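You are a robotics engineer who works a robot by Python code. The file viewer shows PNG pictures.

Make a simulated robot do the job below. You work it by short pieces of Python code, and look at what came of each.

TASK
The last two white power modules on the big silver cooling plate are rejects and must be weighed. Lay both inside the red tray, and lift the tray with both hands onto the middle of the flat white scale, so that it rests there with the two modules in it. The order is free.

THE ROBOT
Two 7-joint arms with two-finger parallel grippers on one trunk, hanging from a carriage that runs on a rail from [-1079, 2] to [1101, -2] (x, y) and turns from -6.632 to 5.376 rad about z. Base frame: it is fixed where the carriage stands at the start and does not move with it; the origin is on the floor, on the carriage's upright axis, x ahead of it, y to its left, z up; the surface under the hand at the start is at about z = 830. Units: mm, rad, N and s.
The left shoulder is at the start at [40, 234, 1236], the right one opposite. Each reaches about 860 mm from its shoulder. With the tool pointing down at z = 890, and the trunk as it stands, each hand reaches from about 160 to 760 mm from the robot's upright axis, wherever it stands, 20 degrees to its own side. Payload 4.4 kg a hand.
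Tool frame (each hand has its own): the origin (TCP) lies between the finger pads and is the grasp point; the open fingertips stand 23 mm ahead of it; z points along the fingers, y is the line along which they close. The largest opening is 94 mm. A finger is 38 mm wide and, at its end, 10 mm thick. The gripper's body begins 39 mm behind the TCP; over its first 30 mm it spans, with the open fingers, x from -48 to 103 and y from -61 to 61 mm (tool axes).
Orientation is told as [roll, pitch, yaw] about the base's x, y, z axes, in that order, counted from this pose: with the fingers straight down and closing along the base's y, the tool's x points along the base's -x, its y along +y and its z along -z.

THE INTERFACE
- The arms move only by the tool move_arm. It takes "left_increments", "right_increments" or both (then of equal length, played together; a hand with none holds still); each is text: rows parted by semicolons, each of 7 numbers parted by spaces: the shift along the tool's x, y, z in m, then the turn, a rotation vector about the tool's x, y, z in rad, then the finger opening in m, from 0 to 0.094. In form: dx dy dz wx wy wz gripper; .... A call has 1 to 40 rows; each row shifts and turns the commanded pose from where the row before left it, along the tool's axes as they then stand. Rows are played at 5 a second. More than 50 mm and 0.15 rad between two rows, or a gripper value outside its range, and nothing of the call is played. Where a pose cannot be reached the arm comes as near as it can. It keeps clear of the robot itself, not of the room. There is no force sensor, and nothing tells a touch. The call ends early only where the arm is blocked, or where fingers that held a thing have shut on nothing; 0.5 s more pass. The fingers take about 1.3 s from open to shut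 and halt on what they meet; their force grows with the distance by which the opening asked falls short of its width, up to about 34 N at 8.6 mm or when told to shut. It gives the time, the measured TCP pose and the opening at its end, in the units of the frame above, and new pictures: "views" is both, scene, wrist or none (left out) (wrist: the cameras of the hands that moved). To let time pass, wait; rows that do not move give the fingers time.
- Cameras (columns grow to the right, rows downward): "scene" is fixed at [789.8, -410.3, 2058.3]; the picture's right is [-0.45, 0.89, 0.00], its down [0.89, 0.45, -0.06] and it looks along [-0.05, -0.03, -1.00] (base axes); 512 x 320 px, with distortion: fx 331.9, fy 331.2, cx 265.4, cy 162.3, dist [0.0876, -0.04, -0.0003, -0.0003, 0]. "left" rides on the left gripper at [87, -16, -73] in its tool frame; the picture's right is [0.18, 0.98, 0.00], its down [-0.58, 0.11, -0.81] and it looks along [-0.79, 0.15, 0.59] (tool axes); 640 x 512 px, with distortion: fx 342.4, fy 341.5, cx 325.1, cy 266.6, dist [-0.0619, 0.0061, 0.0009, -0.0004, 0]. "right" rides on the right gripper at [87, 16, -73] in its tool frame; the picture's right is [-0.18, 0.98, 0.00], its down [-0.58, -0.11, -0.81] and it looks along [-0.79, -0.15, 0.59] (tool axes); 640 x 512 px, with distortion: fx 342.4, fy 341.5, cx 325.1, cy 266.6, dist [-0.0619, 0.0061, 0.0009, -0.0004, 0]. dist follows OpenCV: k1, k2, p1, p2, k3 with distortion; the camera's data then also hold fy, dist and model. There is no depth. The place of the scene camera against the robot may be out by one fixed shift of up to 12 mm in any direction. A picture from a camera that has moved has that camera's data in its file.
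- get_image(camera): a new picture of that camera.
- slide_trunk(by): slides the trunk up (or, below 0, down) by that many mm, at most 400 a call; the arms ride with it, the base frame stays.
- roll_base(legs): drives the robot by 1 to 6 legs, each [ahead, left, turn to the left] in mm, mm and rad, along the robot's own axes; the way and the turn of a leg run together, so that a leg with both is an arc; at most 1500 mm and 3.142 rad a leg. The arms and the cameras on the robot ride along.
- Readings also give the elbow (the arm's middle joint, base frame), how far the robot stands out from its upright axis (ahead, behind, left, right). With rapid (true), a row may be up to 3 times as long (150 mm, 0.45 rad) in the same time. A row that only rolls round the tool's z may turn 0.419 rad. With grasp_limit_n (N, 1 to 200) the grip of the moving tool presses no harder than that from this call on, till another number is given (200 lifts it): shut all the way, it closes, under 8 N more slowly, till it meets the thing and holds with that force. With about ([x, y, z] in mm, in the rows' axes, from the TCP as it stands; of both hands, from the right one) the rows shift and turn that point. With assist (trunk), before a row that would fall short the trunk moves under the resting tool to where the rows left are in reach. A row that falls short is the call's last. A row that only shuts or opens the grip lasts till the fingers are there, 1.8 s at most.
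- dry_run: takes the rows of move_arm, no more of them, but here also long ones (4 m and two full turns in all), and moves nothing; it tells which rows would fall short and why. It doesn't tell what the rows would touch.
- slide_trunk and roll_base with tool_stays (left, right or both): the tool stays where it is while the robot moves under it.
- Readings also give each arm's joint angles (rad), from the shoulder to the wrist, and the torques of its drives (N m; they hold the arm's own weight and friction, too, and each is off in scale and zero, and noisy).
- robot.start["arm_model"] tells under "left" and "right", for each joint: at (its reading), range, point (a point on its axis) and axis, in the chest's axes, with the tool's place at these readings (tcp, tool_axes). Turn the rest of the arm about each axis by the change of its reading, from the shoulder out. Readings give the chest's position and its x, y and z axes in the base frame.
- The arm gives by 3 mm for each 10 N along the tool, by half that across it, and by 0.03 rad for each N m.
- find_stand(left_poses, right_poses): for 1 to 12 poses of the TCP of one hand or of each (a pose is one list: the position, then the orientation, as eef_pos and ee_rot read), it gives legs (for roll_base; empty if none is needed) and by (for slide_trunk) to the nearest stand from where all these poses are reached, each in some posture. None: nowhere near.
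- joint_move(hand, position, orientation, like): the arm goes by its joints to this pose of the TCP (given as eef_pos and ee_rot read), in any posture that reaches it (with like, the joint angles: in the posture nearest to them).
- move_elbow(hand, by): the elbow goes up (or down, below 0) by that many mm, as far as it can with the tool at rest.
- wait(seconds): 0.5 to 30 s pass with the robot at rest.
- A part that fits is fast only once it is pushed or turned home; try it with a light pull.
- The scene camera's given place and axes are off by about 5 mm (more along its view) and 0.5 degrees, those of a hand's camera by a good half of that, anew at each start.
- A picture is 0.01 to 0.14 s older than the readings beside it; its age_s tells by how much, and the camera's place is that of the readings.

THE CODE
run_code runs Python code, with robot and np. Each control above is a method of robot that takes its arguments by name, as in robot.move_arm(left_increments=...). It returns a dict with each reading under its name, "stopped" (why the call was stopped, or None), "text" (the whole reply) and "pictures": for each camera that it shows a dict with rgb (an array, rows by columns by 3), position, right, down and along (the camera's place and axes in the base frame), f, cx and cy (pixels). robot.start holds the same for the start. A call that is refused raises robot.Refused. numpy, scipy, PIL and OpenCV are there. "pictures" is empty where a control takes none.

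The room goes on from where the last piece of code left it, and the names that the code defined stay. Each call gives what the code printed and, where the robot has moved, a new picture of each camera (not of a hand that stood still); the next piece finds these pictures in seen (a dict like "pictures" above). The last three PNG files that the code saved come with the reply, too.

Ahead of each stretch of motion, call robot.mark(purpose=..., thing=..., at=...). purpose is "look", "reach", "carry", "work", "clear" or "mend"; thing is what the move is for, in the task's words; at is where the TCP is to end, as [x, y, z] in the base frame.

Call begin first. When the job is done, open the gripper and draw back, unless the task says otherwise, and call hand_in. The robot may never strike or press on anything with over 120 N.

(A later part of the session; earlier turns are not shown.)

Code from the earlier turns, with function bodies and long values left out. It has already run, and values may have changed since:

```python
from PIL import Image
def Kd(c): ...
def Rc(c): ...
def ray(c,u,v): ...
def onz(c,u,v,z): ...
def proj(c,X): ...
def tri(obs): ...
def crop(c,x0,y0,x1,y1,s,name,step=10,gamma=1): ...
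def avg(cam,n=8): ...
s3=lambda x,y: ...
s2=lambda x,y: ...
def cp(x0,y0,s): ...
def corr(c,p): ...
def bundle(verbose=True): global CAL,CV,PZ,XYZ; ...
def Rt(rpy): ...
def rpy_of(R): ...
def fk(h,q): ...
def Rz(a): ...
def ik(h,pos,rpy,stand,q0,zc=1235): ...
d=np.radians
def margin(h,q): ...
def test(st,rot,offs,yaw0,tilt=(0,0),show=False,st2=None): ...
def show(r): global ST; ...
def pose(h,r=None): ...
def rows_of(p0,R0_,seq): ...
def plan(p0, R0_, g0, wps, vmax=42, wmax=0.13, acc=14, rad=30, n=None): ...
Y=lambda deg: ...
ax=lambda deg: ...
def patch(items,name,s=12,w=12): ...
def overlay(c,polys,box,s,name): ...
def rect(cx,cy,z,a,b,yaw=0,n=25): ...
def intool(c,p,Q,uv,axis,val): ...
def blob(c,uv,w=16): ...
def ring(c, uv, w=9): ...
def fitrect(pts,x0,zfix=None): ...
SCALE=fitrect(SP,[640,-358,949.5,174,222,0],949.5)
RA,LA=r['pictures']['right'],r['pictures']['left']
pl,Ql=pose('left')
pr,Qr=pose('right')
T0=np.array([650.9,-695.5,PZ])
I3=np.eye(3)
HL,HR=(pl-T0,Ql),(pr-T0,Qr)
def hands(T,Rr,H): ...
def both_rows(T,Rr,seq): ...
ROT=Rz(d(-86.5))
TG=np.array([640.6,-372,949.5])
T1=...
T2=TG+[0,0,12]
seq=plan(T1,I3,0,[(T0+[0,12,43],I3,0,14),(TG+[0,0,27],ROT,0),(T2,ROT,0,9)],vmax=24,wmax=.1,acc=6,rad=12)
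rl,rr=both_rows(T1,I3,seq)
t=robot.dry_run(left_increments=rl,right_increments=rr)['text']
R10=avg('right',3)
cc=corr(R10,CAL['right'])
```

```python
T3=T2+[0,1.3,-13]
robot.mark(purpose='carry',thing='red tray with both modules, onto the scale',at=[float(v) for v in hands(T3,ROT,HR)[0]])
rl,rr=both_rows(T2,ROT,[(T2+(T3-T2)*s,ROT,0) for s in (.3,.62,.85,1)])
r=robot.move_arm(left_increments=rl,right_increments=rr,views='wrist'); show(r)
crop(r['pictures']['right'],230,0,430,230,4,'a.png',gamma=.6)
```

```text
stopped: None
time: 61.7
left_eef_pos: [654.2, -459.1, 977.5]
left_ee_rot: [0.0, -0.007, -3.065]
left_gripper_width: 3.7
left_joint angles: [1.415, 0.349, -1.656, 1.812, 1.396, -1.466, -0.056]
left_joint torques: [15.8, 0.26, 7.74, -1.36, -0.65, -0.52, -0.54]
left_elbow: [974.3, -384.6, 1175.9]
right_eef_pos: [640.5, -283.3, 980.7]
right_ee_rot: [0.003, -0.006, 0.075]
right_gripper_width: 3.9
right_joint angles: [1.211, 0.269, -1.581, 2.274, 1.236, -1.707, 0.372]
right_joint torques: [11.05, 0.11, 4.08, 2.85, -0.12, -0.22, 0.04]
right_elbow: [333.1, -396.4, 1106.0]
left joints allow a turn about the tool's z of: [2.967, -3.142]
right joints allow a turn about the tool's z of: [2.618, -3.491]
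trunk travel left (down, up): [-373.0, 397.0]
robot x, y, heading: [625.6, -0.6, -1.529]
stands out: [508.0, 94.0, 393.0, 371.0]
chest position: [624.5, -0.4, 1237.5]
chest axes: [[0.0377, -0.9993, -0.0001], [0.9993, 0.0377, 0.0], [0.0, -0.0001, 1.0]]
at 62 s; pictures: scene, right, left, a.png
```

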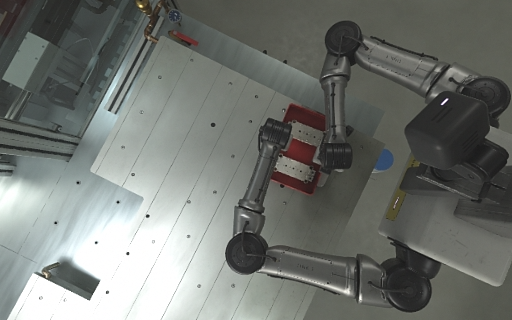

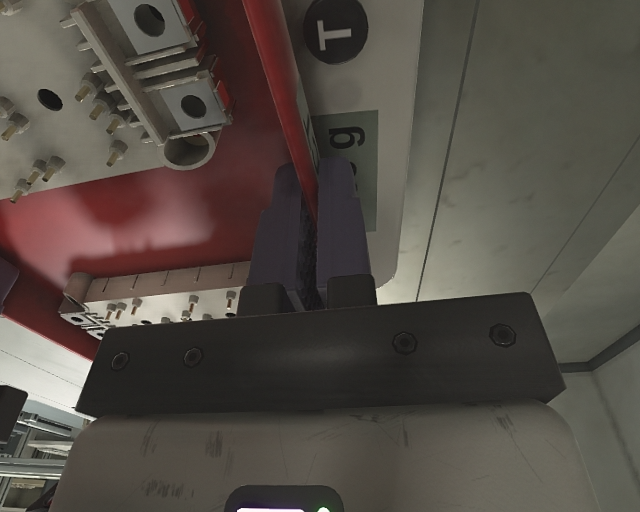

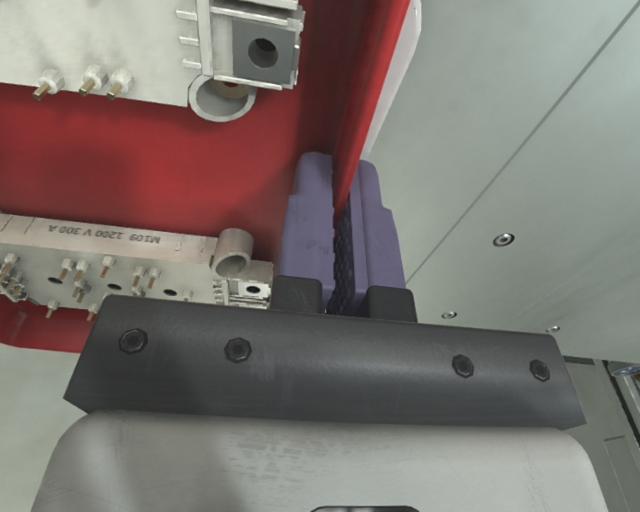

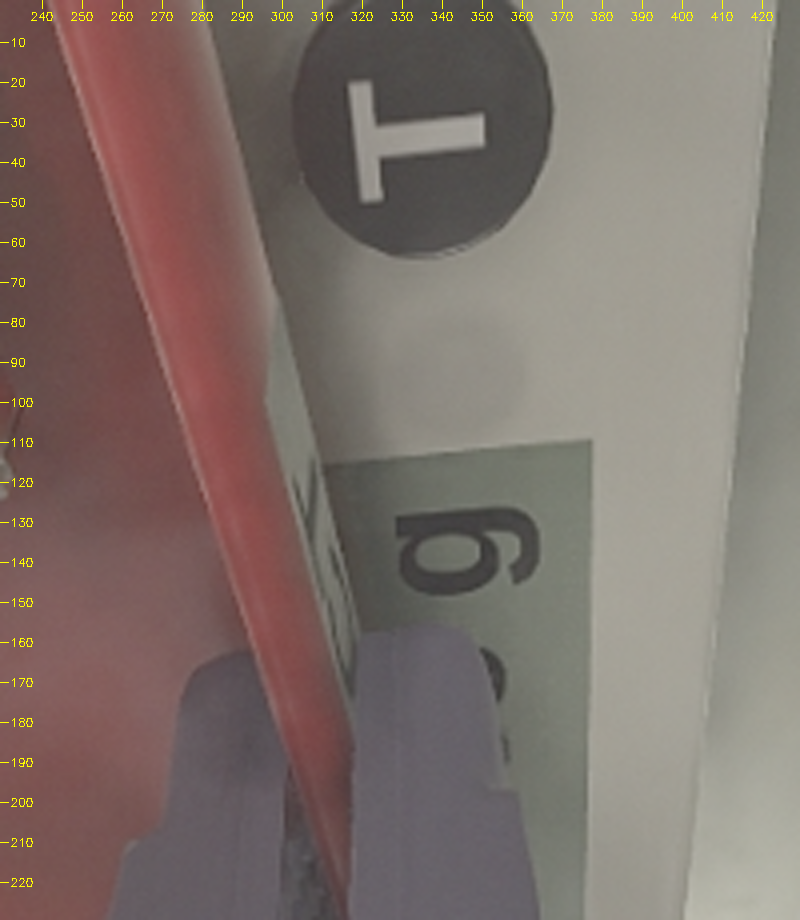

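```python
er,el=np.array([570,-300,1110.]),np.array([800,-420,1110.])
robot.mark(purpose='clear',thing='red tray',at=[float(v) for v in er])
r=robot.move_arm(left_increments='0 0 0 0 0 0 0.024',right_increments='0 0 0 0 0 0 0.024'); ST=r
print(r['stopped'],r['left_gripper_width'],r['right_gripper_width'],r['left_eef_pos'],r['right_eef_pos'])
assert min(r['left_gripper_width'],r['right_gripper_width'])>18
pl,Ql=pose('left'); pr,Qr=pose('right')
sl=plan(pl,Ql,24,[(pl+[0,0,55],Ql,24,22),(el,Ql,70)],rad=18)
sr=plan(pr,Qr,24,[(pr+[0,0,55],Qr,24,22),(er,Qr,70)],rad=18,n=len(sl))
rl,rr=rows_of(pl,Ql,sl),rows_of(pr,Qr,sr)
t=robot.dry_run(left_increments=rl,right_increments=rr)['text']; print(len(sl),t)
if t.startswith('every row'):
    r=robot.move_arm(left_increments=rl,right_increments=rr); show(r)
    SF=corr(avg('scene',6),CAL['scene']); RF=corr(avg('right',3),CAL['right'])
    overlay(SF,[(rect(*SCALE),(0,255,0)),(rect(640.6,-371,976,177,256,-86),(255,255,0))],(245,90,365,210),8,'a.png')
    Image.fromarray(np.rot90(RF['rgb'][40:300,100:480],-1)).resize((780,1140),Image.LANCZOS).save('b.png')
```

```text
None 23.8 23.8 [655.3, -458.8, 978.6] [638.3, -284.1, 978.7]
9 every row is in reach
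stopped: None
time: 65.2
left_eef_pos: [799.0, -419.6, 1111.5]
left_ee_rot: [-0.003, -0.004, -3.078]
left_gripper_width: 70.9
left_joint angles: [1.609, 0.77, -1.51, 2.14, 1.644, -1.627, -0.171]
left_joint torques: [13.04, -0.39, 8.06, -3.15, -0.27, 0.0, -0.17]
left_elbow: [1108.5, -312.2, 1254.6]
right_eef_pos: [571.1, -299.7, 1110.1]
right_ee_rot: [-0.002, -0.001, 0.07]
right_gripper_width: 69.4
right_joint angles: [1.525, 0.464, -1.41, 2.423, 1.648, -1.691, 0.356]
right_joint torques: [12.72, -0.87, 5.51, 0.83, -0.2, -0.09, -0.11]
right_elbow: [261.8, -404.1, 1226.9]
left joints allow a turn about the tool's z of: [2.793, -3.142]
right joints allow a turn about the tool's z of: [2.618, -3.316]
trunk travel left (down, up): [-373.0, 397.0]
robot x, y, heading: [625.6, -0.6, -1.529]
stands out: [475.0, 94.0, 540.0, 446.0]
chest position: [623.3, -1.6, 1240.1]
chest axes: [[0.0376, -0.9993, 0.0], [0.9993, 0.0376, 0.0], [0.0, 0.0, 1.0]]
at 65 s; pictures: scene, right, left, a.png, b.png
```

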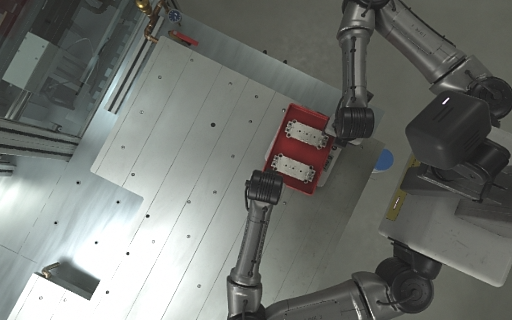

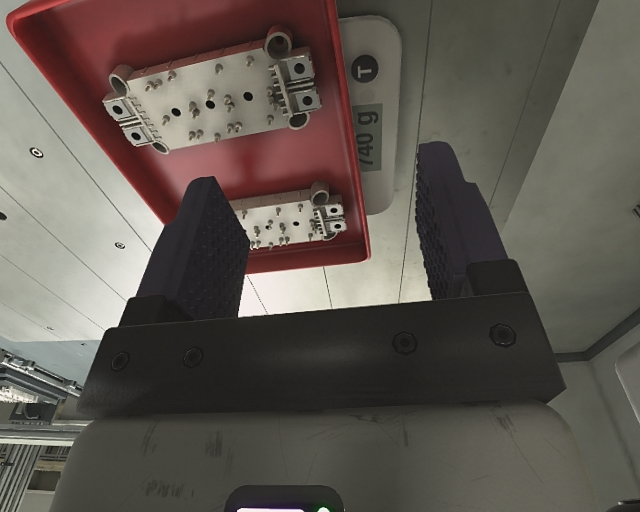

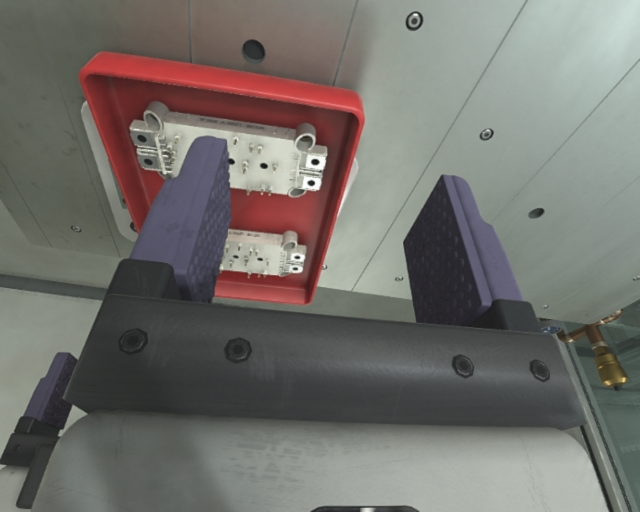

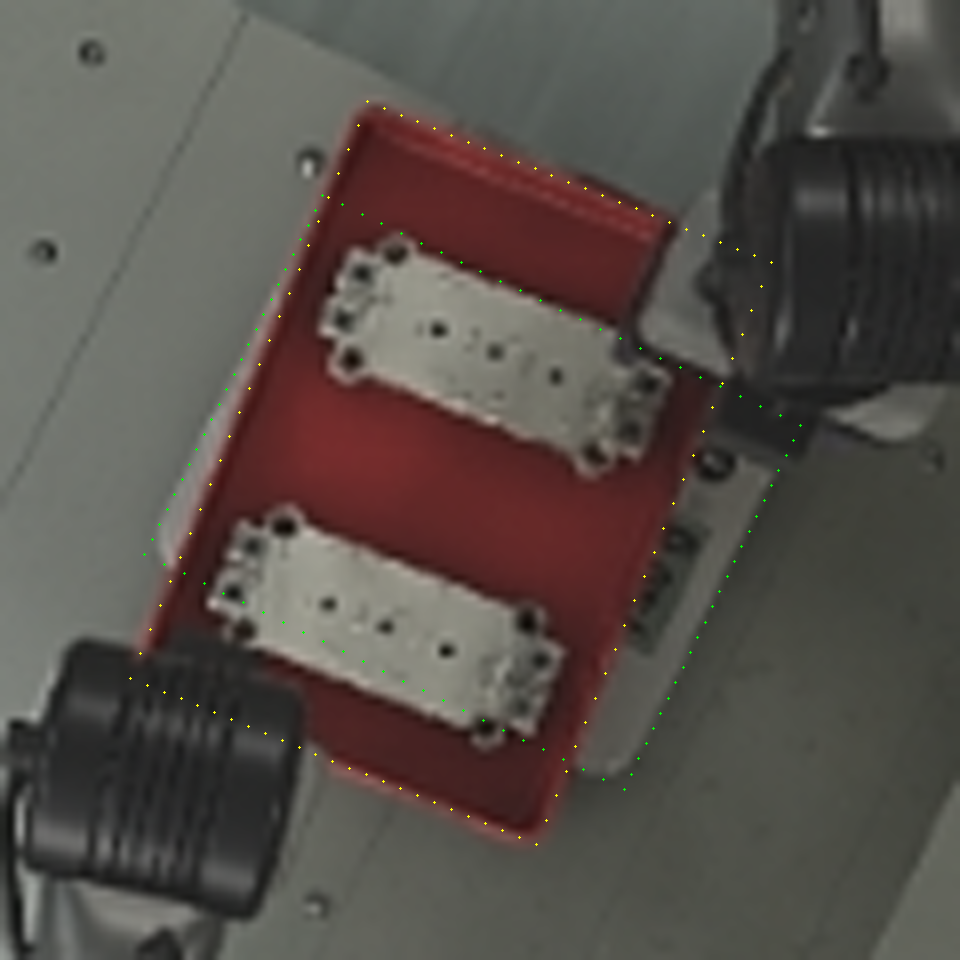

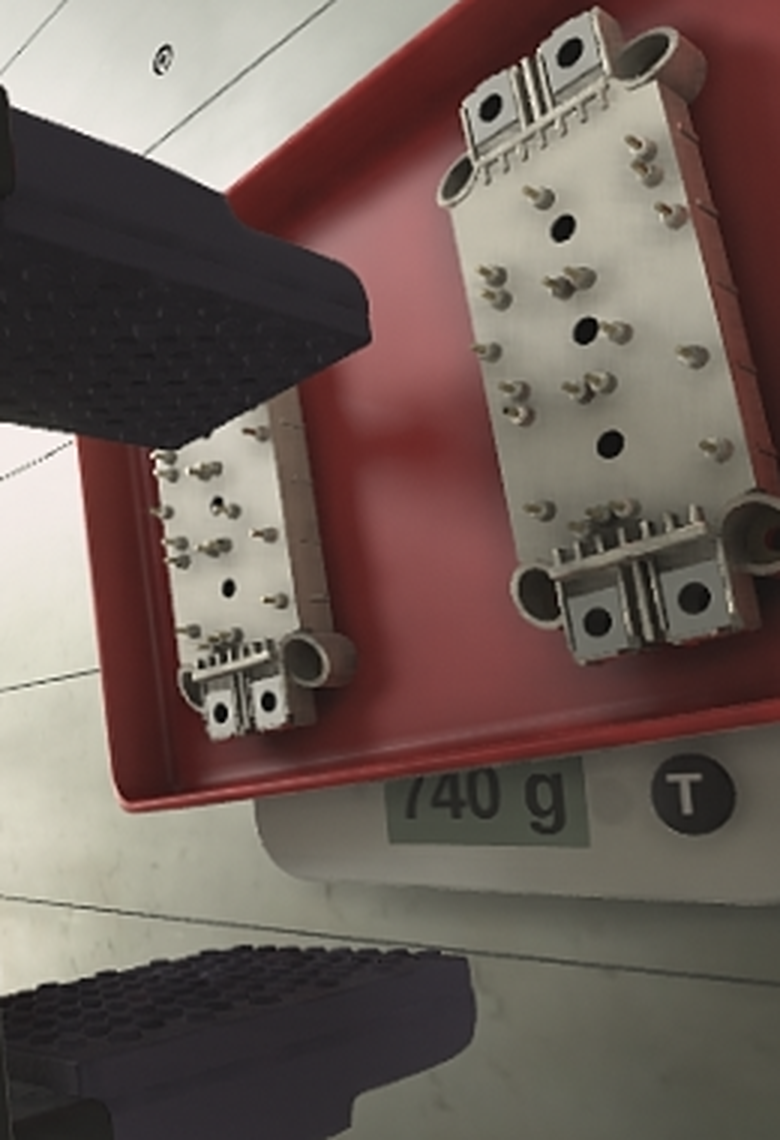

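Request:
hand_in()

```text
Handed in.
```

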